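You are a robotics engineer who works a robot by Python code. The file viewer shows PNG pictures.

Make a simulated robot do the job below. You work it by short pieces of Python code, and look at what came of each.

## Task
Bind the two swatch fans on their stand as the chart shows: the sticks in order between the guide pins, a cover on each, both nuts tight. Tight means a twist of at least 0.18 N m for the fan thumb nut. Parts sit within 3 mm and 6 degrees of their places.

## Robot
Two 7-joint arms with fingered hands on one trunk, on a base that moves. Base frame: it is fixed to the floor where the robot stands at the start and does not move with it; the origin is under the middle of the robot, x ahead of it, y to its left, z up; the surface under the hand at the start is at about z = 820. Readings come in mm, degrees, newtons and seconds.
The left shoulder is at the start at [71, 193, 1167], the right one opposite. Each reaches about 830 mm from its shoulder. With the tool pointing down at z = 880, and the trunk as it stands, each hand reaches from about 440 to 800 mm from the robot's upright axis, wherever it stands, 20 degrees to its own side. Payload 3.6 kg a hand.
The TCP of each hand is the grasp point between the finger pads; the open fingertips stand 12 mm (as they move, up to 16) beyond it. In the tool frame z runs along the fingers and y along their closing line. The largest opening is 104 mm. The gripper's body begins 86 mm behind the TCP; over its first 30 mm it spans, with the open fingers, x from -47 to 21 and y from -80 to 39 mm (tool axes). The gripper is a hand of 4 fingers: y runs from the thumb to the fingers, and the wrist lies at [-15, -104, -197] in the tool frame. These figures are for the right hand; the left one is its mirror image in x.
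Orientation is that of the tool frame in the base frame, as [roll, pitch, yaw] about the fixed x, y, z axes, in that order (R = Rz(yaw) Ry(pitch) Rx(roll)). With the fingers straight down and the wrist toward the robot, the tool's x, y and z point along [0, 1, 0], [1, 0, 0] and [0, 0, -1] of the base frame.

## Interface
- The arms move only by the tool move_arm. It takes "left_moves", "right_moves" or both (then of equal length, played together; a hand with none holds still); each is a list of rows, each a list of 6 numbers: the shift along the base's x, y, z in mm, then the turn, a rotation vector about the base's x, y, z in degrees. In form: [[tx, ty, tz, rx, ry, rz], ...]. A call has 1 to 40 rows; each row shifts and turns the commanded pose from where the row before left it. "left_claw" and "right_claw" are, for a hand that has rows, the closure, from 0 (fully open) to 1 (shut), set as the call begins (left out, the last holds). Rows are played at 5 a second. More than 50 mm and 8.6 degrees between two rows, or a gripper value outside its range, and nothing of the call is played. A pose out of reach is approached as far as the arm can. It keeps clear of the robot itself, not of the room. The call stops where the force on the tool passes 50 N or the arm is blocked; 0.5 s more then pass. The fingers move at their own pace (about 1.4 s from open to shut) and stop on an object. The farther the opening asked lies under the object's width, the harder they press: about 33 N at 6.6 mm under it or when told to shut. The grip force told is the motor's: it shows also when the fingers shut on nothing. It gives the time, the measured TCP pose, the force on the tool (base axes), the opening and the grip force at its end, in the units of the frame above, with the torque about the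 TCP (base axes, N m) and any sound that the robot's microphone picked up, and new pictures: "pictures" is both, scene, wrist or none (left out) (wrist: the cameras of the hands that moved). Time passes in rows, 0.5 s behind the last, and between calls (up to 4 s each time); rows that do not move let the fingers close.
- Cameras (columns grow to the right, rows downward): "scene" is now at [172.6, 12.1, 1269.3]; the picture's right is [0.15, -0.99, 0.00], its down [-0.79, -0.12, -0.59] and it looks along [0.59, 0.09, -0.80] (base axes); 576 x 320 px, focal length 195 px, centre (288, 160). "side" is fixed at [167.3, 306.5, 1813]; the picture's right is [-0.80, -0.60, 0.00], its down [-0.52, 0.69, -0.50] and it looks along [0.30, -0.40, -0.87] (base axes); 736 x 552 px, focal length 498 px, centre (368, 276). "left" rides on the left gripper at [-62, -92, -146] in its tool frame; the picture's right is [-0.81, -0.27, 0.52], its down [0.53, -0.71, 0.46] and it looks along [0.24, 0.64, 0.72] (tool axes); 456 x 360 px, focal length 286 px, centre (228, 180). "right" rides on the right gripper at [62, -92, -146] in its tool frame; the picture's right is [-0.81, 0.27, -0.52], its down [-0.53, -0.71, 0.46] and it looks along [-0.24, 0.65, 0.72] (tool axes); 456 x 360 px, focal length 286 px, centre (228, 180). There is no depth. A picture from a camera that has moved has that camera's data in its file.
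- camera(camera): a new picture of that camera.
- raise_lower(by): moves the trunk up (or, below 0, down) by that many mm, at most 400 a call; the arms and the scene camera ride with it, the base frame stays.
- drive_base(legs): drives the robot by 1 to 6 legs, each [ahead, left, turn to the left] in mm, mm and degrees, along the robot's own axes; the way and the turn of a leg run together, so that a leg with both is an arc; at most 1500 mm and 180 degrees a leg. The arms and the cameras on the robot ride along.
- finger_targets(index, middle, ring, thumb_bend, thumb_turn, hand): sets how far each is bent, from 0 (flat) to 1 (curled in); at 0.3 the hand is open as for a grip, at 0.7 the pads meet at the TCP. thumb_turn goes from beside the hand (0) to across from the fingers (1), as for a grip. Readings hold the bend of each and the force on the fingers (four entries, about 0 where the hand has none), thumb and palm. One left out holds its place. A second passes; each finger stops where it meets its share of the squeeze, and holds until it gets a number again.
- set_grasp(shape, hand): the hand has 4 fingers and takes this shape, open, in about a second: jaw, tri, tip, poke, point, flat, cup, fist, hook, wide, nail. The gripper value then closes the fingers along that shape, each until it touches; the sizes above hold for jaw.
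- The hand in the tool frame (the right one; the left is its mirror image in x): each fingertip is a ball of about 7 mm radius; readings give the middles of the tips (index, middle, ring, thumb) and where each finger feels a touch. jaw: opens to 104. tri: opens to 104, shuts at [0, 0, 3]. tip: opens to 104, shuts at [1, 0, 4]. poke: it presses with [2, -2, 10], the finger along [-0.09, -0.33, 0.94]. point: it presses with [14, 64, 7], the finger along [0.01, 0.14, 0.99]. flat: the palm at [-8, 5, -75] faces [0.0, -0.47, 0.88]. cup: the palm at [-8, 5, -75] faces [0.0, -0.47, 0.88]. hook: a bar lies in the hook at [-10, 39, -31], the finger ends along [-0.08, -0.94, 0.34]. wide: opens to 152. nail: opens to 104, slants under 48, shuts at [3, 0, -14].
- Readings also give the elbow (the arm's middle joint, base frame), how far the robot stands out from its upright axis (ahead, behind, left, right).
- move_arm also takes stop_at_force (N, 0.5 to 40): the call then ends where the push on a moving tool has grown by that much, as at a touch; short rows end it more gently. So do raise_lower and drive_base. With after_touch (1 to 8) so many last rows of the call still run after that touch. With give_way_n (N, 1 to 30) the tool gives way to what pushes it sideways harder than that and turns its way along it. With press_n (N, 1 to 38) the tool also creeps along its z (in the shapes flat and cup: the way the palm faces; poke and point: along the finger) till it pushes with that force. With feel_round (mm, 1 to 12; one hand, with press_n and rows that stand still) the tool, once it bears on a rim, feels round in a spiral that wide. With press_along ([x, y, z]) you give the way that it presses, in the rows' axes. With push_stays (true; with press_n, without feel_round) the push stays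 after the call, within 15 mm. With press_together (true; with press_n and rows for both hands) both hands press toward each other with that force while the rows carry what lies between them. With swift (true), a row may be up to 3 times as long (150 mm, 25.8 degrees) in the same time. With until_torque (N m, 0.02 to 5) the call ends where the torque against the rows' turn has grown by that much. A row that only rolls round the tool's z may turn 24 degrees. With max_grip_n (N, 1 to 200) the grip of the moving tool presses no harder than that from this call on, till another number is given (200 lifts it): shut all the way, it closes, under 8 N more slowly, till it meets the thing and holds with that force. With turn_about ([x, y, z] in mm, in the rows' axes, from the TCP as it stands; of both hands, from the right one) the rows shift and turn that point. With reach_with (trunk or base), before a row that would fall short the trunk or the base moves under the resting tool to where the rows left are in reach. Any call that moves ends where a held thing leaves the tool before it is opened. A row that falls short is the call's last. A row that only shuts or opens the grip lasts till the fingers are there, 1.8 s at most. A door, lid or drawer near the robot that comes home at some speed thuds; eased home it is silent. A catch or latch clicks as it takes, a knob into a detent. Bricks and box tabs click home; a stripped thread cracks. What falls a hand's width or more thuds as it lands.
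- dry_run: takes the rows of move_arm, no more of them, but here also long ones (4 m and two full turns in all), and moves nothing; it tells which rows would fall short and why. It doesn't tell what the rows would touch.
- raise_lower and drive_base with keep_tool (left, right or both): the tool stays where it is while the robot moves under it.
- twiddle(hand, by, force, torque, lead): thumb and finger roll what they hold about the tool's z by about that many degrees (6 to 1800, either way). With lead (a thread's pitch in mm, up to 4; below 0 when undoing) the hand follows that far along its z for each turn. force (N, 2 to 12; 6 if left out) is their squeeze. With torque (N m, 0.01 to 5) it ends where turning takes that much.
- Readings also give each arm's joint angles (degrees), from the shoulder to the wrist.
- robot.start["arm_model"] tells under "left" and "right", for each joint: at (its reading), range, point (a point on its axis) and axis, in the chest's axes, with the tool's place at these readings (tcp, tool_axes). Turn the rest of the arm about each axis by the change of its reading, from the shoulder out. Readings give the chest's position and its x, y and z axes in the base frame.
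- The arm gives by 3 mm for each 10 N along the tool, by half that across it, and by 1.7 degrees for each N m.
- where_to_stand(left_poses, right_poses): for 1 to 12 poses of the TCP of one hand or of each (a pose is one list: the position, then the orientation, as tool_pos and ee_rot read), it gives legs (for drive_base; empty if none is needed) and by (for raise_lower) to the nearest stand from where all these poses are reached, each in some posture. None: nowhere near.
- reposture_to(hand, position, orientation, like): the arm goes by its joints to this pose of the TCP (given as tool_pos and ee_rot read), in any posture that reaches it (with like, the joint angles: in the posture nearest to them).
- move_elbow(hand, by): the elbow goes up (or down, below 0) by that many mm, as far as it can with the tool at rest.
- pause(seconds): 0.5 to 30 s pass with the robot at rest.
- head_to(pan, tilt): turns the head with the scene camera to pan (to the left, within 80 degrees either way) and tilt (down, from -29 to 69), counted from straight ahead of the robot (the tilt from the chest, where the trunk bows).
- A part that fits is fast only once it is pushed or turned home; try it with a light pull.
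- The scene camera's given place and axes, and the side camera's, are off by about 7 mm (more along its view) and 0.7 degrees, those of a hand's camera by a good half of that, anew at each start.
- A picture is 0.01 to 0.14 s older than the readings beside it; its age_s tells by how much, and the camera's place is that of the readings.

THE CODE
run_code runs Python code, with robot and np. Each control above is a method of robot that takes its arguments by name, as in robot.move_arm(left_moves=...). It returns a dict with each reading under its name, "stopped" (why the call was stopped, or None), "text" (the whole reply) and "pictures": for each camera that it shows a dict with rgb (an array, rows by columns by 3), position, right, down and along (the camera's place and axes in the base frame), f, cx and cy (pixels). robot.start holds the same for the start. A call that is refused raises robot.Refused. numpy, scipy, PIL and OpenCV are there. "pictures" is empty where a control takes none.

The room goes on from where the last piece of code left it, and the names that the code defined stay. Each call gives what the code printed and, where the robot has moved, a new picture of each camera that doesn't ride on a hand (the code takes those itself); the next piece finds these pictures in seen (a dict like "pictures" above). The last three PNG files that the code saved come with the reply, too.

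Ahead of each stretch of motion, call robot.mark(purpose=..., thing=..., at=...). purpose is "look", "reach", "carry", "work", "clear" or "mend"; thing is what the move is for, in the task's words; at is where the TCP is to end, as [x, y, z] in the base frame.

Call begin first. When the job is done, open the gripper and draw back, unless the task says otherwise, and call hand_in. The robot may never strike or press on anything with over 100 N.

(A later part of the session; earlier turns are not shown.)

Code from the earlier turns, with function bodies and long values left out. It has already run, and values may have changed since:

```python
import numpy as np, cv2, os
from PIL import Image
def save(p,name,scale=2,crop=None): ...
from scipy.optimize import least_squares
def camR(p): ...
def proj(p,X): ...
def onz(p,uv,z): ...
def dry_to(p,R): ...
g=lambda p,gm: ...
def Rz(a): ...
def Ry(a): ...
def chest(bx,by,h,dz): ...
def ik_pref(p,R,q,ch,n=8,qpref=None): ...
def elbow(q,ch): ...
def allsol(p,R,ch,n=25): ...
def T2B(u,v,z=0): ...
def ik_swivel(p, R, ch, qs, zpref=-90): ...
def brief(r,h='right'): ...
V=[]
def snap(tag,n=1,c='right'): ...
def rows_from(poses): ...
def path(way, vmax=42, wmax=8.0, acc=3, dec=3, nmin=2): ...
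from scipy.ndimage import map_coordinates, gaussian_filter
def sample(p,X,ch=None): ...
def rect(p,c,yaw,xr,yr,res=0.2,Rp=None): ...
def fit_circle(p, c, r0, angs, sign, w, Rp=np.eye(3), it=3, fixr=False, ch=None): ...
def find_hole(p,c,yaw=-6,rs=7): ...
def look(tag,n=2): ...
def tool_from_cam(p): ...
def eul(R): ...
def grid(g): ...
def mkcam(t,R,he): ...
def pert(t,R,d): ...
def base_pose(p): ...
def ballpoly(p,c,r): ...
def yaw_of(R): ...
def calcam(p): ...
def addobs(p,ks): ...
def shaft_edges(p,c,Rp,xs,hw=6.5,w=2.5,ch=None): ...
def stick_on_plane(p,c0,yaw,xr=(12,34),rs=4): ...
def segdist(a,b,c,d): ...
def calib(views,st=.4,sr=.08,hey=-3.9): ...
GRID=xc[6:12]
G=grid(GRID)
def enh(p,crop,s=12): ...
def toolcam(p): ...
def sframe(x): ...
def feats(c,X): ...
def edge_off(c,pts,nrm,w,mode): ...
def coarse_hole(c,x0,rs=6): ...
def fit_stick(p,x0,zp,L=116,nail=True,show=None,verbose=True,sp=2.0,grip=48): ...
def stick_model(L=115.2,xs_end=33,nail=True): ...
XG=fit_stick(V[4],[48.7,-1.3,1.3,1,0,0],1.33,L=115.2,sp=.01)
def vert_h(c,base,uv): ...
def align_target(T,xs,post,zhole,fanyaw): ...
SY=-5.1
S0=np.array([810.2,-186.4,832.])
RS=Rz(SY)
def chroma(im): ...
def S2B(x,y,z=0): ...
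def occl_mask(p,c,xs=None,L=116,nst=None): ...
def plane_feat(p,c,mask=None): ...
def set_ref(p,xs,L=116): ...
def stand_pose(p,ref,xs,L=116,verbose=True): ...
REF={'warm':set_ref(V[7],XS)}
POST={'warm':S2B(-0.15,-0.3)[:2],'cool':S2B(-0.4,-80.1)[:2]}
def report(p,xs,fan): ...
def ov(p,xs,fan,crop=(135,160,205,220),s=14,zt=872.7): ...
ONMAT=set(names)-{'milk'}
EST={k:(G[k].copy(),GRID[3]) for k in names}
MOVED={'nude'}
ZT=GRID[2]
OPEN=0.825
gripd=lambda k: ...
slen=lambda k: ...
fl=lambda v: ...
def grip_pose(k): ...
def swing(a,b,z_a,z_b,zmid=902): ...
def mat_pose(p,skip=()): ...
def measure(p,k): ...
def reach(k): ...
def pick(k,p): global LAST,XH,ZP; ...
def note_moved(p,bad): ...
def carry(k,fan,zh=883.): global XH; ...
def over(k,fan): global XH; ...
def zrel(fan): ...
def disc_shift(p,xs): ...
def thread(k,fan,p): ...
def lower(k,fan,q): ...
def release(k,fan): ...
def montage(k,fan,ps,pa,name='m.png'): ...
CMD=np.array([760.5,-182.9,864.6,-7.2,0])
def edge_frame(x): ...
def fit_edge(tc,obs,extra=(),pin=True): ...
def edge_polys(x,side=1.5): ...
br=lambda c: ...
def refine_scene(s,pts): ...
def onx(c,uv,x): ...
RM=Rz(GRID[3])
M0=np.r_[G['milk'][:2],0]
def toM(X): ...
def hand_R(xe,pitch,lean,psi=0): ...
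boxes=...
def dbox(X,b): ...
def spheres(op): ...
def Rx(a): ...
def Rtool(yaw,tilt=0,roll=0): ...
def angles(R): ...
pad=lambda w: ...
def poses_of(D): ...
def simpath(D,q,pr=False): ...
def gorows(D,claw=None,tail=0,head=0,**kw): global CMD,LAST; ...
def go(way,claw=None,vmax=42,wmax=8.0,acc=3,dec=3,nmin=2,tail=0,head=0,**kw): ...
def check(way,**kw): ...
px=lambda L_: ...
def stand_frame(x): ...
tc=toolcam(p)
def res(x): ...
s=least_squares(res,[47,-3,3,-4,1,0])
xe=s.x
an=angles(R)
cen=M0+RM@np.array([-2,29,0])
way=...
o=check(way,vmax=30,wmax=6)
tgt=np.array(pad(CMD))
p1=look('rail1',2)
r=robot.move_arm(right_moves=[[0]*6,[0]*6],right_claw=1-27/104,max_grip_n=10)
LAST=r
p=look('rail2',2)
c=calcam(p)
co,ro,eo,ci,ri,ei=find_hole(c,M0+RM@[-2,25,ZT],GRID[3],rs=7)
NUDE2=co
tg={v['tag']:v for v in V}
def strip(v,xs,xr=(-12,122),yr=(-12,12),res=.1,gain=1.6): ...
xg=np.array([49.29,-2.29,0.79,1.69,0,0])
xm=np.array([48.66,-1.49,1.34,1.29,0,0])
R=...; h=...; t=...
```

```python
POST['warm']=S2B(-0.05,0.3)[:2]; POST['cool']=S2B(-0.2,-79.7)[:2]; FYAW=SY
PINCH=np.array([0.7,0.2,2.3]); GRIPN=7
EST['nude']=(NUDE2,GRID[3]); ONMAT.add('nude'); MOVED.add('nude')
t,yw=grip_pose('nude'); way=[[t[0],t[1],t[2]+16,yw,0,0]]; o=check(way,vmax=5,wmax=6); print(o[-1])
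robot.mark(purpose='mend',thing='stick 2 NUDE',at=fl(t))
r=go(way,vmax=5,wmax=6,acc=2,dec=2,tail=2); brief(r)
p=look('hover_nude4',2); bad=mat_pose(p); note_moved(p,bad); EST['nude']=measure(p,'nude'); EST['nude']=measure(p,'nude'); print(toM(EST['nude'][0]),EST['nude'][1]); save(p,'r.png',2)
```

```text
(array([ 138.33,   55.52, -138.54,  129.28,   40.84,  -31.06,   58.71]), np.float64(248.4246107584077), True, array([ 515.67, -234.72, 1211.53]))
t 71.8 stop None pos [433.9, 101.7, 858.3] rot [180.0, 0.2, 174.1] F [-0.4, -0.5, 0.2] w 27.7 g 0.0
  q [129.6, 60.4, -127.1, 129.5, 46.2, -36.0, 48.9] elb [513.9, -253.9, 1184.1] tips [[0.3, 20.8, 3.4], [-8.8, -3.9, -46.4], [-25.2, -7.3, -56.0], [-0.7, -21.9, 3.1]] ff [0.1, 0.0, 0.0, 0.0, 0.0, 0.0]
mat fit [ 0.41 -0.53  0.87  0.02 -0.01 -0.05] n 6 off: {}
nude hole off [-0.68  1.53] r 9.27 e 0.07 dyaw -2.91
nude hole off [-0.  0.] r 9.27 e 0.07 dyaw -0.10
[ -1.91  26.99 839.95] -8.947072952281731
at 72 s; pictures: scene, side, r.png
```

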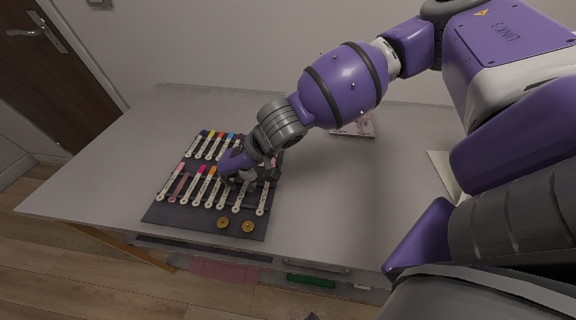

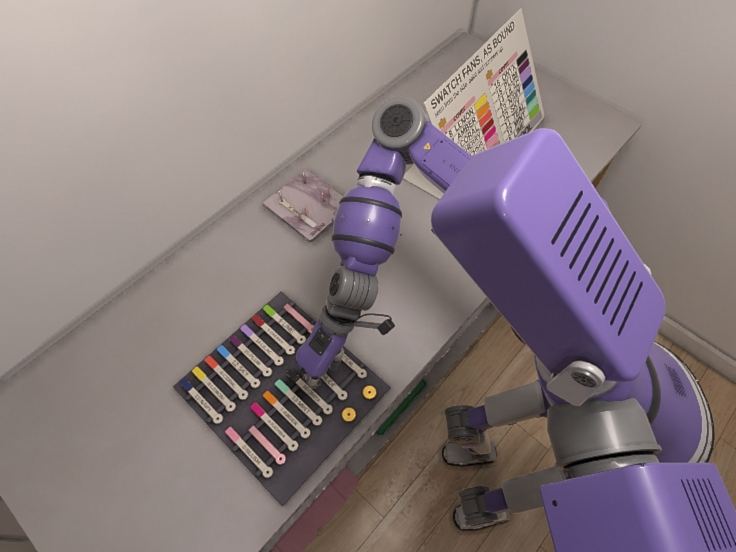

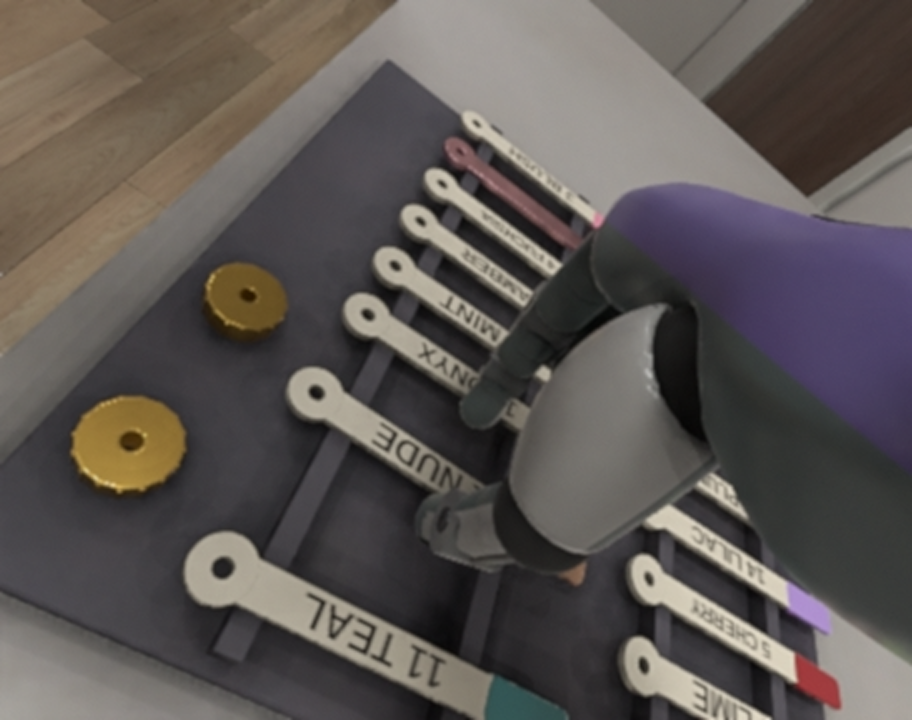

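```python
def stick_model(L=115.2,xs_end=33,nail=True,hole=True):
    M=[]
    if hole:
        a=np.radians(np.arange(15,166,10.)); n=np.stack([np.cos(a),np.sin(a),0*a],1); M.append(('hole',2.75*n,n,'up',.08))
        a=np.radians(np.arange(55,196,10.))
    else: a=np.radians(np.r_[np.arange(45,66,7.),np.arange(118,200,8.)])
    n=np.stack([np.cos(a),np.sin(a),0*a],1); M.append(('disc',9.05*n,n,'mag',.25))
    xs=np.arange(11,xs_end,1.5); M.append(('far',np.stack([xs,0*xs+6.05,0*xs],1),np.tile([0,1.,0],(len(xs),1)),'mag',.25))
    if nail:
        ys=np.arange(-3,3.1,1.); M.append(('end',np.stack([0*ys+L,ys,0*ys],1),np.tile([1.,0,0],(len(ys),1)),'mag',.35))
        xs=np.arange(103,111,1.); M.append(('nside',np.stack([xs,0*xs-7.4,0*xs],1),np.tile([0,-1.,0],(len(xs),1)),'mag',.35))
    return M
def fit_stick(p,x0,zp,L=115.2,nail=True,show=None,verbose=True,sp=2.0,grip=48,bias=None,hole=True):
    c=toolcam(p); x=np.array(x0,float); bias=bias or {}
    if hole:
        dx,dy=coarse_hole(c,x); h,Rs=sframe(x)
        if np.hypot(dx,dy)>.8: x[:3]=h+dx*Rs[:,0]+dy*Rs[:,1]; x[3]-=np.degrees(dy/grip)*.8
    M=[(nm,pt+n*bias.get(nm,0),n,mode,sg) for nm,pt,n,mode,sg in stick_model(L,grip-14,nail,hole)]
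    for it,w in enumerate([2.0,1.5,1.2,1.2]):
        h,Rs=sframe(x); obs=[]
        for nm,pt,n,mode,sg in M:
            X=h+pt@Rs.T; N=n@Rs.T; e,mx=edge_off(c,X,N,w*(2 if nm=='end' else 1),mode); obs.append(np.atleast_2d(proj(c,X+N*e[:,None])))
        def res(y,parts=False):
            h,Rs=sframe(y); rr=[]
            for (nm,pt,n,mode,sg),uv in zip(M,obs):
                d=np.stack([(uv[:,0]-228)/286.4,(uv[:,1]-180)/286.4,np.ones(len(uv))],1)@camR(c).T
                lam=((h-c['position'])@Rs[:,2])/(d@Rs[:,2]); Q=(c['position']+d*lam[:,None]-h)@Rs
                rr.append(((Q-pt)*n).sum(1)/(1 if parts else sg*2))
            if parts: return rr
            s_=(0.7-h[0])/Rs[0,0]; pin=h+s_*Rs[:,0]
            return np.r_[np.concatenate(rr),(pin[2]-zp)/.1,(y[4]-x0[4])/sp,y[5]/.5]
        x=least_squares(res,x,loss='soft_l1').x
    p['res']={m[0]:float(np.mean(e)) for m,e in zip(M,res(x,True))}; p['xs']=x
    if verbose: print('stick',x,' '.join('%s %.2f/%.2f'%(m[0],np.mean(e),np.std(e)) for m,e in zip(M,res(x,True))))
    return x
def pick(k,p,claw=None):
    global LAST,XH,ZP,BIAS,XG,PG
    t,R=p['T']; tt,yw=grip_pose(k); tgt=CMD+np.r_[tt-t,((yw-yaw_of(R))+180)%360-180,0]; print('corr',(tgt-CMD))
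    assert np.abs((tgt-CMD)[:2]).max()<4
    r=go([[tgt[0],tgt[1],tgt[2]+12.5,tgt[3],0],tgt],claw=claw,vmax=6,acc=2,dec=2,stop_at_force=3)
    if r['stopped']: raise RuntimeError(r['stopped'])
    r=robot.move_arm(right_moves=[[0]*6],right_claw=1.0,max_grip_n=GRIPN); LAST=r
    print('grip w',r['right_width'],'ff',r['right_finger forces'],'touch',r.get('right_touch'),'F',r.get('right_mean force'))
    ONMAT.discard(k)
    q=look('grip_'+k,2); note_moved(q,mat_pose(q)); t,R=q['T']; ZP=t[2]-ZT
    XH=fit_stick(q,[gripd(k)+.7,-1,ZP,0,0,0],ZP,L=slen(k),nail=not k.startswith('cover'),sp=.01,grip=gripd(k)); XG=XH.copy(); PG=q
    BIAS={'disc':-.05,'far':-.25}
    if 'end' in q['res']: BIAS.update(end=q['res']['end']-.3,nside=q['res']['nside']-.15)
    assert 8<r['right_width']<12.5 and r['right_finger forces'][0]>3.5
    return q
def line_err(p,xs,fan):
    t,R=p['T']; h,Rs=sframe(xs); E=[RS.T@(t+R@(h+s_*Rs[:,0]-1.5*Rs[:,2])-np.r_[POST[fan],832]) for s_ in (0,76.7)]
    print('hole x,y %.2f %.2f h %.1f | at pins y %.2f h %.1f'%(*E[0],E[1][1],E[1][2])); return E
def over(k,fan):
    global XH
    p=look('over_'+k,3); calcam(p); cov=k.startswith('cover')
    XH=fit_stick(p,XH,ZP,L=slen(k),nail=not cov,sp=.2 if cov else .6,grip=gripd(k),bias=BIAS)
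    p['ncc']=stand_pose(p,REF[fan],XH,slen(k)); p['E']=line_err(p,XH,fan)
    t,R=p['T']; p['off']=CMD[:4]-np.r_[t,yaw_of(R)]; print('cmd-true',p['off']); return p
def strips(items,name='a.png'): Image.fromarray(np.vstack([strip(v,xs,res=.14) for v,xs in items])).save(name)
q=pick('nude',p,claw=OPEN); p=carry('nude','warm',882); strips([(PG,XG),(p,XG),(p,XH)])
```

```text
corr [ -0.43   0.33 -17.2   -3.03   0.  ]
grip w 11.6 ff [5.5, 0.0, 0.0, 0.0, 5.8, 0.0] touch [[1.3, 4.3, 4.1], None, None, [-1.2, -7.2, 3.6]] F [0.18, -0.32, 0.31]
mat fit [-0.3  -0.56 -0.3  -0.13 -0.13  0.05] n 6 off: {}
stick [48.06 -3.39  3.36  2.59 -0.    1.41] hole -0.06/0.02 disc 0.35/0.11 far 0.27/0.05 end 0.41/0.08 nside 0.21/0.14
STOPPED stopped in row 3 (right hand): the held thing left the tool; the commanded pose is now the measured one
t 75.4 stop stopped in row 3 (right hand): the held thing left the tool; the commanded pose is now the measured one pos [439.0, 99.7, 865.9] rot [180.0, 0.2, 169.2] F [-0.2, -0.1, -0.1] w 0.0 g 1.6
  q [127.4, 62.1, -123.3, 131.3, 44.5, -40.9, 53.2] elb [512.8, -262.3, 1175.4] tips [[1.4, 7.5, 5.6], [-9.1, -3.6, -47.2], [-25.4, -6.9, -55.8], [-0.7, -7.7, 2.6]] ff [0.0, 0.0, 0.1, 0.0, 0.0, 0.0]
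Traceback (most recent call last):
  File "code65", line 62, in <module>
    q=pick('nude',p,claw=OPEN); p=carry('nude','warm',882); strips([(PG,XG),(p,XG),(p,XH)])
                                  ~~~~~^^^^^^^^^^^^^^^^^^^
  File "code44", line 15, in carry
    if r['stopped']: raise RuntimeError(r['text'])
                     ^^^^^^^^^^^^^^^^^^^^^^^^^^^^^
RuntimeError: t: 75.4
left_tool_pos: [164.7, 468.6, 1015.9]
left_ee_rot: [-179.8, 0.0, 132.7]
left_ft_force: [0.1, 0.5, -0.9]
left_wrist_torque: [-0.05, 0.01, -0.01]
left_width: 103.4
left_grasp_force: 0.1
left_shape: jaw
left_bend: [0.3, 0.3, 0.3, 0.3, 0.97]
left_finger forces: [0.0, 0.0, 0.0, 0.1, 0.0, 0.1]
left_fingertips: [[-6.2, 58.3, 2.6], [11.0, 58.2, 4.3], [28.7, 59.8, 0.8], [0.1, -59.6, 2.6]]
left_joint angles: [62.0, 64.0, -11.0, 123.4, 60.5, -92.9, 34.5]
left_elbow: [-168.3, 375.3, 1062.0]
right_tool_pos: [439.0, 99.7, 865.9]
right_ee_rot: [180.0, 0.2, 169.2]
right_ft_force: [-0.2, -0.1, -0.1]
right_wrist_torque: [-0.04, -0.01, -0.03]
right_width: 0.0
right_grasp_force: 1.6
right_shape: tip
right_bend: [0.67, 0.93, 0.95, 0.7, 1.0]
right_finger forces: [0.0, 0.0, 0.1, 0.0, 0.0, 0.0]
right_fingertips: [[1.4, 7.5, 5.6], [-9.1, -3.6, -47.2], [-25.4, -6.9, -55.8], [-0.7, -7.7, 2.6]]
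right_joint angles: [127.4, 62.1, -123.3, 131.3, 44.5, -40.9, 53.2]
right_elbow: [512.8, -262.3, 1175.4]
right joints allow a turn about the tool's z of: [120.0, -20.0]
trunk travel left (down, up): [-398.0, 138.0]
robot x, y, heading: [25.9, -85.0, 42.7]
stands out: [556.0, 260.0, 549.0, 527.0]
chest position: [66.0, -49.5, 1174.9]
chest axes: [[0.6452, 0.5973, -0.4764], [-0.6797, 0.7335, -0.0009], [0.3489, 0.3244, 0.8792]]
head pan, tilt: [-39.9, 50.0]
stopped in row 3 (right hand): the held thing left the tool; the commanded pose is now the measured one
at 75 s; pictures: scene, side
```

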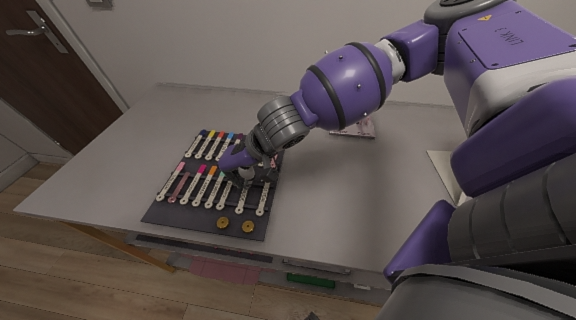

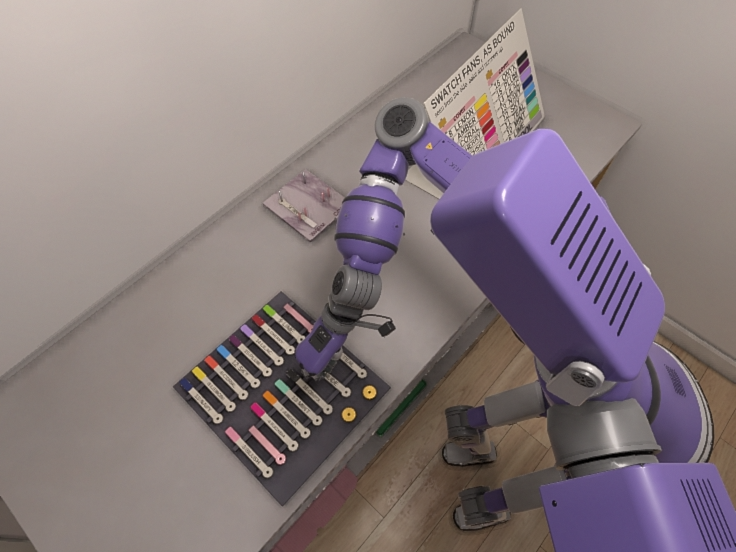

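```python
CMD=np.array([439.0,99.7,865.9,169.2,0])
p=look('slip',3); mat_pose(p); save(p,'r.png',4,(60,130,340,330))
Image.fromarray(np.hstack([enh(tg['grip_milk'],(195,190,275,270),7),enh(tg['grip_nude'],(195,190,275,270),7),enh(PG,(195,190,275,270),7)])).save('a.png')
for v in [tg['grip_milk'],tg['grip_nude'],PG]: print(v['r']['right_tool_pos'],v['cmd'],v['T'][0],v['r']['right_fingertips'],v['r']['right_bend'],v['r']['right_width'])
```

```text
mat fit [-1.23 -2.01 -0.83 -0.04 -0.01 -0.02] n 5 off: {}
[433.1, 81.0, 842.4] [433.22  80.2  842.18 173.66   0.  ] [433.25  80.08 841.41] [[1.1, 9.8, 4.1], [-8.4, -4.0, -52.8], [-25.5, -7.1, -61.2], [-0.6, -12.0, 1.6]] [0.67, 0.96, 0.99, 0.66, 1.0] 9.6
[437.9, 111.7, 841.1] [437.07 111.93 840.61 173.15   0.  ] [437.04 111.26 840.7 ] [[1.6, 10.6, 2.6], [-8.6, -3.7, -51.8], [-24.8, -6.9, -60.5], [0.1, -11.9, 2.8]] [0.68, 0.96, 0.99, 0.66, 1.0] 10.2
[433.7, 102.9, 843.8] [434.04 102.69 841.05 171.03   0.  ] [432.94 101.66 843.37] [[0.9, 9.5, 2.0], [-8.5, -2.6, -51.7], [-24.6, -7.3, -60.9], [0.7, -11.8, 1.9]] [0.68, 0.96, 0.99, 0.65, 1.0] 11.6
at 75 s; pictures: r.png, a.png
```

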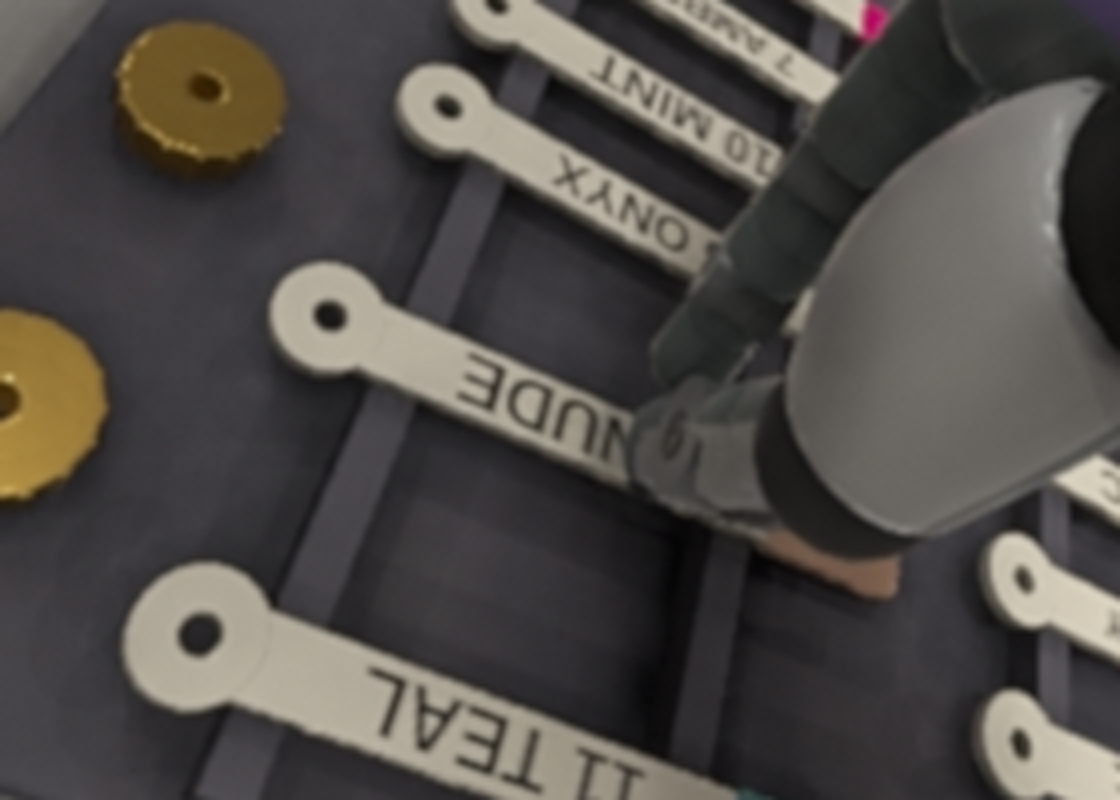

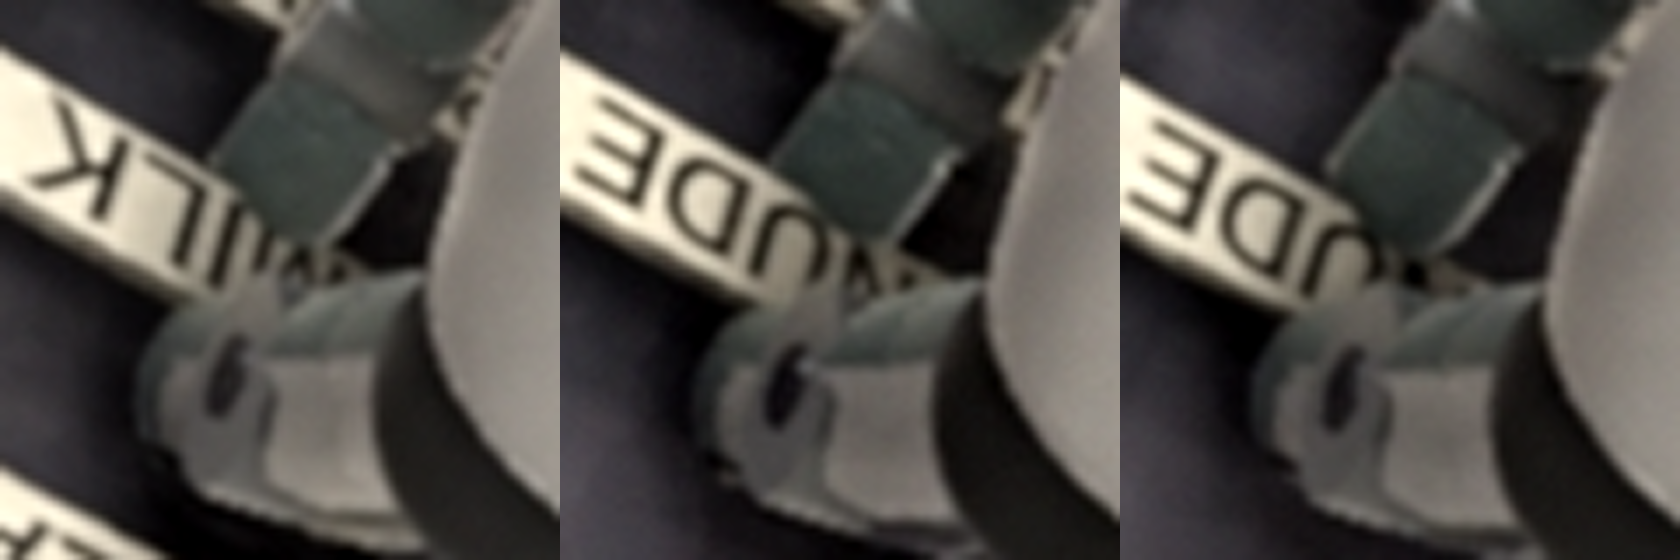

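```python
PINCH=np.array([0.7,0.2,1.15]); GRIPN=10
def pick(k,p,claw=None):
    global LAST,XH,ZP,BIAS,XG,PG
    t,R=p['T']; tt,yw=grip_pose(k); tgt=CMD+np.r_[tt-t,((yw-yaw_of(R))+180)%360-180,0]; print('corr',(tgt-CMD))
    assert np.abs((tgt-CMD)[:2]).max()<12
    r=go([[tgt[0],tgt[1],tgt[2]+12.5,tgt[3],0],tgt],claw=claw,vmax=6,wmax=4,acc=2,dec=3,tail=1,stop_at_force=3)
    if r['stopped']: raise RuntimeError(r['stopped'])
    for it in range(2):
        q=look('at_'+k,2); note_moved(q,mat_pose(q,[k])); t,R=q['T']; e=tt-t; print('pinch error',e)
        if abs(e[2])<.55: break
        assert abs(e[2])<3.5
        r=go([CMD+[0,0,e[2],0,0]],nmin=1,acc=1,dec=1,tail=1)
    r=robot.move_arm(right_moves=[[0]*6],right_claw=1.0,max_grip_n=GRIPN); LAST=r
    print('grip w',r['right_width'],'ff',r['right_finger forces'],'touch',r.get('right_touch'),'F',r.get('right_mean force'))
    ONMAT.discard(k)
    q=look('grip_'+k,2); note_moved(q,mat_pose(q)); t,R=q['T']; ZP=t[2]-ZT
    XH=fit_stick(q,[gripd(k)+.7,-1,ZP,0,0,0],ZP,L=slen(k),nail=not k.startswith('cover'),sp=.01,grip=gripd(k)); XG=XH.copy(); PG=q
    BIAS={'disc':-.05,'far':-.25}
    if 'end' in q['res']: BIAS.update(end=q['res']['end']-.3,nside=q['res']['nside']-.15)
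    assert 8<r['right_width']<11.3 and r['right_finger forces'][0]>5 and .2<ZP<2.0
    return q
co,ro,eo,ci,ri,ei=find_hole(p['cal'],onz(p['cal'],(60+330/4,130+315/4),ZT),-12); EST['nude']=(co,-12.); ONMAT.add('nude')
for i in range(2): EST['nude']=measure(p,'nude')
print(toM(EST['nude'][0]),EST['nude'][1])
robot.mark(purpose='mend',thing='stick 2 NUDE',at=fl(grip_pose('nude')[0]))
q=pick('nude',p,claw=OPEN); strips([(PG,XG)])
```

```text
nude hole off [-0.  0.] r 9.24 e 0.05 dyaw 1.89
nude hole off [ 0. -0.] r 9.25 e 0.05 dyaw 4.97
[ -2.76  17.8  839.95] -5.135340720329765
corr [ -5.12  -2.05 -23.67   5.65   0.  ]
mat fit [-0.01 -1.05 -0.   -0.09 -0.11 -0.  ] n 6 off: {}
pinch error [-0.3   0.02 -1.38]
mat fit [-0.6  -1.13  0.53 -0.03 -0.1  -0.  ] n 6 off: {}
pinch error [-0.29 -0.12 -0.55]
grip w 8.9 ff [8.8, 0.0, 0.0, 0.0, 8.7, 0.1] touch [[1.8, 7.3, 4.3], None, None, [-0.1, -4.9, 2.7]] F [-0.19, 0.01, 0.09]
mat fit [-0.62 -1.11  0.1  -0.04 -0.09 -0.  ] n 6 off: {}
stick [49.02 -1.48  1.4   0.05  0.    0.47] hole -0.04/0.03 disc 0.15/0.05 far 0.36/0.50 end -0.62/0.67 nside 0.12/0.17
at 79 s; pictures: scene, side, a.png
```

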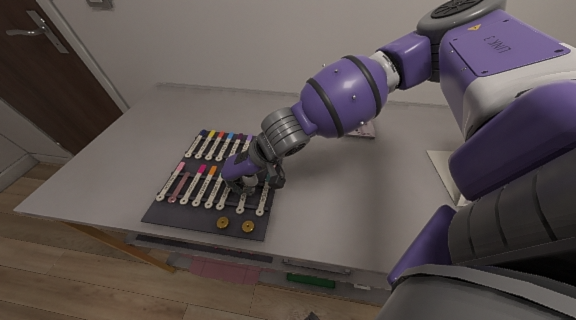

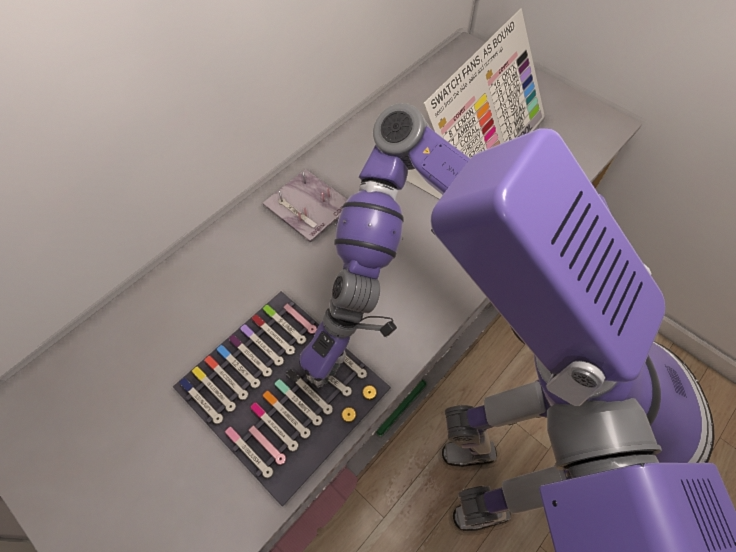

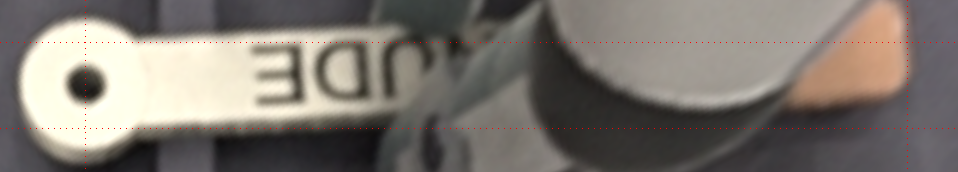

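```python
def coarse_yaw(c,h,Rs,xe=33,rng_=9,nail=False,chroma_only=False):
    xs=np.arange(12,xe,1.5); ps=np.arange(-rng_,rng_+.01,.25); sc=[]
    for a in ps:
        R=Rs@Rz(a); X=h+xs[:,None]*R[:,0]+6.05*R[:,1]; d=(feats(c,X+.6*R[:,1])-feats(c,X-.6*R[:,1])); sc.append(np.linalg.norm(d.mean(0)))
    return ps[int(np.argmax(gaussian_filter(np.array(sc),1)))]
_fit=fit_stick
def fit_stick(p,x0,zp,hole=True,grip=48,search=True,**kw):
    x=np.array(x0,float)
    if hole and search:
        c=toolcam(p); dx,dy=coarse_hole(c,x); h,Rs=sframe(x); h=h+dx*Rs[:,0]+dy*Rs[:,1]
        a=coarse_yaw(c,h,Rs,grip-13)
        if np.hypot(dx,dy)>.6: x[:3]=h
        if abs(a)>1.2 or np.hypot(dx,dy)>.6: x[3]+=a
    return _fit(p,x,zp,hole=hole,grip=grip,**kw)
def measure(p,k):
    c=p['cal']; co,ro,eo,ci,ri,ei=find_hole(c,EST[k][0],EST[k][1],rs=4); yw=EST[k][1]; xs=np.arange(14,gripd(k)-12,1.)
    y2=yw+coarse_yaw(c,co,Rz(yw),gripd(k)-12); e=shaft_edges(c,co,Rz(y2),xs,6.15,1.5); y2+=np.degrees(np.median((e[0]-6.15)/xs))
    print(k,'hole off',(co-EST[k][0])[:2],'r %.2f e %.2f dyaw %.2f'%(ro,eo,y2-yw))
    assert abs(ro-9.3)<.6 and np.linalg.norm(ci-co)<.8 and abs(y2-yw)<7
    return co,(y2 if abs(y2-yw)>1.0 or k in MOVED else yw)
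XH=fit_stick(PG,[48.7,-1,ZP,0,0,0],ZP,sp=.01); XG=XH.copy(); BIAS={'disc':-.05,'far':-.25,'end':PG['res']['end']-.3,'nside':PG['res']['nside']-.15}
strips([(PG,XG)])
for kk in ['over_nude','pre_warm2','hover_warm2']: fit_stick(tg[kk],[49,-1,1.1,0,0,0],1.1,sp=.6,bias={'disc':-.05,'far':-.25,'end':-.6,'nside':-.1})
```

```text
stick [49.   -1.51  1.38  2.93  0.    0.22] hole -0.03/0.03 disc 0.17/0.06 far 0.07/0.05 end -0.17/0.10 nside 0.08/0.21
stick [49.6  -2.06  0.7  -0.57  0.48  0.13] hole 0.01/0.05 disc -0.04/0.17 far 0.19/0.32 end -0.35/0.86 nside 0.10/0.10
stick [49.05 -0.03  1.16 -0.54 -0.07 -0.29] hole 0.04/0.04 disc -0.05/0.18 far -0.17/0.15 end 0.02/0.20 nside -0.15/0.19
stick [49.48  2.52  1.   -4.96  0.12  0.09] hole 0.03/0.10 disc -0.17/0.10 far 0.26/0.16 end -0.08/0.37 nside 0.22/0.30
at 79 s; pictures: a.png
```

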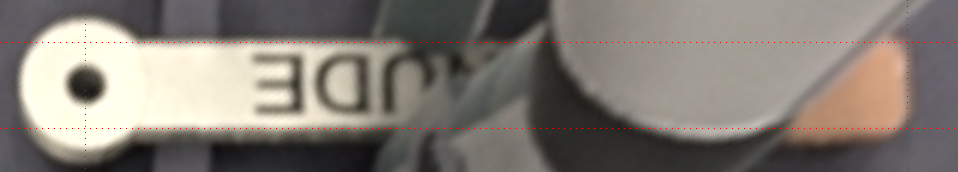

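```python
def patch(v,xs,xr,yr,res=.2):
    h,Rs=sframe(xs); XX,YY=np.meshgrid(np.arange(xr[0],xr[1]+1e-6,res),np.arange(yr[0],yr[1]+1e-6,res))
    g=np.log(np.clip(sample(toolcam(v),h+XX[...,None]*Rs[:,0]+YY[...,None]*Rs[:,1]),5,None)).astype(np.float32)
    return g-cv2.GaussianBlur(g,(0,0),2.5/res)
TX=(19,37)
def text_shift(v,xs,ref,m=4):
    T=patch(ref[0],ref[1],(TX[0]-3,TX[1]+3),(-5.4,5.4))[2:-2,15:-15]
    I=patch(v,xs,(TX[0]-m,TX[1]+m),(-5-m,5+m)); Rr=cv2.matchTemplate(I,T,cv2.TM_CCOEFF_NORMED); i,j=np.unravel_index(Rr[1:-1,1:-1].argmax(),Rr[1:-1,1:-1].shape); i+=1;j+=1
    sub=lambda a,b,c:(a-c)/(2*(a-2*b+c))
    return (j+sub(*Rr[i,j-1:j+2]))*.2-m,(i+sub(*Rr[i-1:i+2,j]))*.2-m,Rr[i,j]
def track(p,x0,k,ref,bias,hole=True,verbose=True):
    c=toolcam(p); x=np.array(x0,float); cov=k.startswith('cover'); grip=gripd(k); zp=ref[2]; xc_=np.mean(TX)
    if hole:
        dx,dy=coarse_hole(c,x); h,Rs=sframe(x)
        if np.hypot(dx,dy)>.6: x[:3]=h+dx*Rs[:,0]+dy*Rs[:,1]; x[3]-=np.degrees(dy/grip)
    if not cov:
        sx,sy,q=text_shift(p,x,ref)
        if hole: x[3]+=np.degrees(sy/xc_)
        else: h,Rs=sframe(x); x[:3]=h+sx*Rs[:,0]+sy*grip/(grip-xc_)*Rs[:,1]*.7; x[3]-=np.degrees(sy/(grip-xc_))*.7
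    M=[(nm,pt+n*bias.get(nm,0),n,mode,sg if nm!='far' or cov else .5) for nm,pt,n,mode,sg in stick_model(slen(k),grip-14,not cov,hole)]; q=1
    for it,w in enumerate([1.8,1.4,1.2]):
        h,Rs=sframe(x); obs=[]; MM=list(M)
        for nm,pt,n,mode,sg in M:
            X=h+pt@Rs.T; N=n@Rs.T; e,mx=edge_off(c,X,N,w*(2 if nm=='end' else 1),mode); obs.append(np.atleast_2d(proj(c,X+N*e[:,None])))
        if not cov:
            sx,sy,q=text_shift(p,x,ref,2); uv=proj(c,h+Rs@[xc_+sx,sy,0]); obs.append(np.tile(uv,(8,1))); MM.append(('text',np.tile([xc_,0,0],(8,1)),np.array([[1.,0,0]]*2+[[0,1.,0]]*6),'',.06))
        def res(y,parts=False):
            h,Rs=sframe(y); rr=[]
            for (nm,pt,n,mode,sg),uv in zip(MM,obs):
                d=np.stack([(uv[:,0]-228)/286.4,(uv[:,1]-180)/286.4,np.ones(len(uv))],1)@camR(c).T
                lam=((h-c['position'])@Rs[:,2])/(d@Rs[:,2]); Q=(c['position']+d*lam[:,None]-h)@Rs
                rr.append(((Q-pt)*n).sum(1)/(1 if parts else sg*2))
            if parts: return rr
            pin=h+(0.7-h[0])/Rs[0,0]*Rs[:,0]
            return np.r_[np.concatenate(rr),(pin[2]-zp)/.1,(y[4]-x0[4])/(.2 if cov else .6),y[5]/.5]
        x=least_squares(res,x,loss='soft_l1').x
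    p['xs']=x; p['q']=q; p['res']={m[0]:(float(np.mean(e)),float(np.std(e))) for m,e in zip(MM,res(x,True))}
    if verbose: print('stick',x,'q %.2f'%q,' '.join('%s %.2f/%.2f'%(n_,*e) for n_,e in p['res'].items()))
    return x
b={'disc':-.05,'far':-.25,'end':-.7,'nside':-.05}
x=track(tg['over_nude'],xg,'nude',(tg['grip_nude'],xg,.79),b); line_err(tg['over_nude'],x,'warm')
x=track(tg['on_nude'],x,'nude',(tg['grip_nude'],xg,.79),b,hole=False); line_err(tg['on_nude'],x,'warm')
b={'disc':-.05,'far':-.25,'end':-.45,'nside':-.1}; x=xm
for kk in ['hover_warm','hover_warm2','pre_warm','pre_warm2','on_post','down']:
    x=track(tg[kk],x,'milk',(tg['grip_milk'],xm,1.33),b,hole=kk not in('on_post','down')); line_err(tg[kk],x,'warm')
```

```text
stick [49.64 -2.14  0.6   1.86  0.24 -0.15] q 0.98 hole 0.02/0.05 disc -0.02/0.18 far -0.34/0.22 end -0.06/0.13 nside 0.03/0.04 text 0.00/0.02
hole x,y 0.33 1.04 h 50.1 | at pins y 0.36 h 49.9
stick [49.71 -2.44  1.26  2.16 -0.54 -0.11] q 0.98 disc -0.05/0.20 far -0.34/0.35 end 0.05/0.14 nside 0.11/0.07 text 0.02/0.02
hole x,y 0.84 -1.24 h 34.8 | at pins y -1.32 h 35.6
stick [49.   -1.36  1.22  0.86  0.14 -0.12] q 0.96 hole 0.03/0.12 disc -0.05/0.10 far -0.21/0.13 end -0.05/0.14 nside 0.26/0.32 text 0.03/0.02
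hole x,y -0.72 0.80 h 65.7 | at pins y 1.63 h 65.9
stick [49.48  2.6   1.19 -2.55  0.16 -0.29] q 0.96 hole 0.08/0.09 disc -0.13/0.10 far -0.40/0.15 end 0.00/0.16 nside -0.20/0.34 text -0.01/0.00
hole x,y 0.10 -3.16 h 66.1 | at pins y 2.15 h 65.9
stick [49.    0.17  1.36 -0.2  -0.03 -0.14] q 0.96 hole -0.02/0.04 disc -0.03/0.20 far -0.31/0.17 end -0.03/0.25 nside 0.41/0.17 text 0.04/0.04
hole x,y -0.07 2.53 h 48.0 | at pins y -0.87 h 48.2
stick [49.03  0.21  1.41 -0.25 -0.09 -0.2 ] q 0.96 hole -0.00/0.05 disc -0.07/0.19 far -0.30/0.15 end -0.04/0.28 nside 0.37/0.21 text 0.05/0.03
hole x,y -0.56 -1.27 h 46.6 | at pins y -1.74 h 46.8
stick [48.99 -0.35  1.69  0.29 -0.43 -0.17] q 0.97 disc -0.10/0.22 far -0.36/0.19 end 0.03/0.19 nside 0.16/0.23 text 0.03/0.01
hole x,y 0.30 -1.21 h 35.8 | at pins y -1.54 h 36.5
stick [49.14  0.4   4.3  -0.65 -3.51 -0.02] q 0.98 disc -0.06/0.09 far 0.10/0.12 end 0.10/0.16 nside 0.04/0.23 text -0.00/0.01
hole x,y 0.54 -0.23 h 7.7 | at pins y 0.11 h 12.7
at 79 s; pictures: none, as the robot has not moved
```

```python
for kk in ['over_nude','on_nude','mishap','pre_warm','pre_warm2','on_post','down']:
    v=tg[kk]; t,R=v['T']; print(kk,(RS.T@(t-S0)).round(2),round(yaw_of(R),2),'cmd',(RS.T@(v['cmd'][:3]-S0)).round(2),v['cmd'][3].round(2))
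def over(k,fan):
    global XH
    p=look('over_'+k,3); calcam(p); XH=track(p,XH,k,(PG,XG,ZP),BIAS)
    p['ncc']=stand_pose(p,REF[fan],XH,slen(k)); p['E']=line_err(p,XH,fan)
    t,R=p['T']; p['off']=CMD[:4]-np.r_[t,yaw_of(R)]; print('cmd-true',p['off']); return p
p=carry('nude','warm',882.5); strips([(PG,XG),(p,XG),(p,XH)])
```

```text
over_nude [-49.4    0.38  52.31] -6.46 cmd [-49.39  -0.77  51.79] -6.74
on_nude [-48.96  -1.56  37.59] -7.2 cmd [-49.77  -1.89  36.56] -7.4
mishap [-49.12  -1.15  33.66] -7.23 cmd [-49.77  -1.29  12.  ] -7.4
pre_warm [-49.07   0.65  50.98] -2.35 cmd [-48.85  -0.78  50.12] -2.47
pre_warm2 [-49.63  -1.29  49.6 ] -4.5 cmd [-48.94  -2.2   48.73] -4.87
on_post [-48.73  -1.23  39.06] -5.15 cmd [-48.5   -1.67  37.24] -5.08
down [-48.54   0.12  13.7 ] -4.72 cmd [-48.87  -0.79  12.  ] -4.65
t 84.6 stop None pos [760.3, -184.0, 882.6] rot [179.9, 0.1, -8.3] F [0.1, 0.0, 0.0] w 9.4 g 10.4
  q [115.9, 54.7, -107.8, 49.8, 76.1, -101.2, 135.7] elb [520.3, -223.9, 1152.7] tips [[1.5, 11.1, 4.6], [-8.0, -1.8, -58.7], [-25.6, -3.6, -66.5], [0.0, -9.9, 1.8]] ff [8.2, 0.0, 0.0, 0.1, 8.2, 0.0]
stick [49.53 -0.12  0.86  1.59  0.59 -0.19] q 0.97 hole 0.03/0.09 disc -0.07/0.09 far -0.29/0.20 end -0.09/0.24 nside 0.12/0.09 text 0.03/0.00
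stand fit [-0.15  1.07  0.72  0.13  0.06  0.02] n 7072 ncc 0.967
hole x,y -0.44 -3.05 h 48.6 | at pins y -0.98 h 48.0
cmd-true [ 0.94  0.24  0.26 -0.08]
at 85 s; pictures: scene, side, a.png
```

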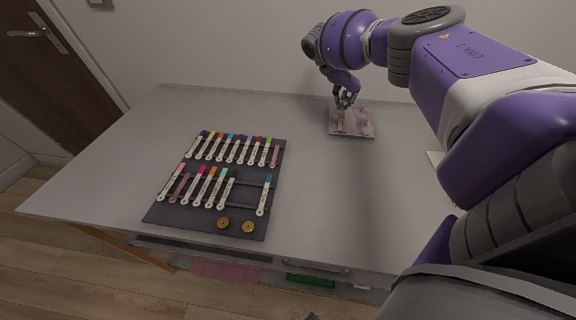

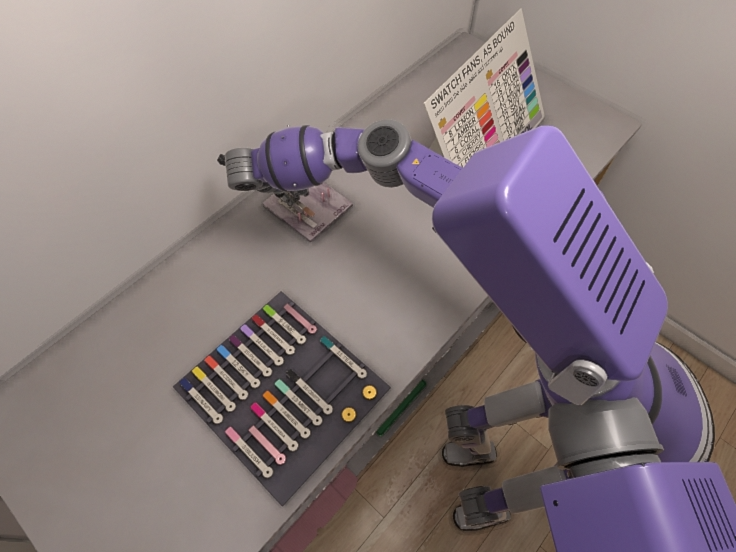

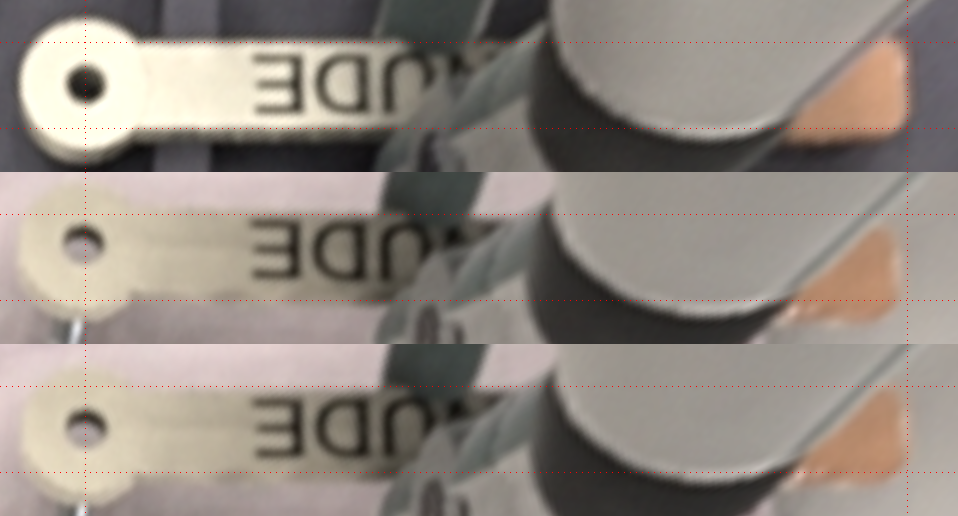

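```python
import inspect
print(CMD, V[-1]['cmd'], len(V)); brief(LAST)
p=over('nude','warm')
ov(p,XH,'warm').save('a.png') if hasattr(ov(p,XH,'warm'),'save') else save(ov(p,XH,'warm'),'a.png')
Image.fromarray(cv2.resize(np.clip(p['f32']*1.3,0,255).astype(np.uint8),None,fx=2.4,fy=2.4,interpolation=cv2.INTER_CUBIC)).save('b.png')
```

```text
[ 761.36 -181.88  883.36   -8.32    0.  ] [ 761.36 -181.88  883.36   -8.32    0.  ] 40
t 84.6 stop None pos [760.3, -184.0, 882.6] rot [179.9, 0.1, -8.3] F [0.1, 0.0, 0.0] w 9.4 g 10.4
  q [115.9, 54.7, -107.8, 49.8, 76.1, -101.2, 135.7] elb [520.3, -223.9, 1152.7] tips [[1.5, 11.1, 4.6], [-8.0, -1.8, -58.7], [-25.6, -3.6, -66.5], [0.0, -9.9, 1.8]] ff [8.2, 0.0, 0.0, 0.1, 8.2, 0.0]
stick [49.53 -0.13  0.85  1.62  0.6  -0.22] q 0.97 hole 0.03/0.08 disc -0.10/0.11 far -0.28/0.21 end -0.01/0.21 nside 0.08/0.08 text 0.02/0.00
stand fit [-0.14  1.08  0.75  0.14  0.07  0.01] n 7072 ncc 0.967
hole x,y -0.44 -3.03 h 48.7 | at pins y -0.98 h 48.1
cmd-true [ 0.93  0.23  0.22 -0.07]
at 85 s; pictures: a.png, b.png
```

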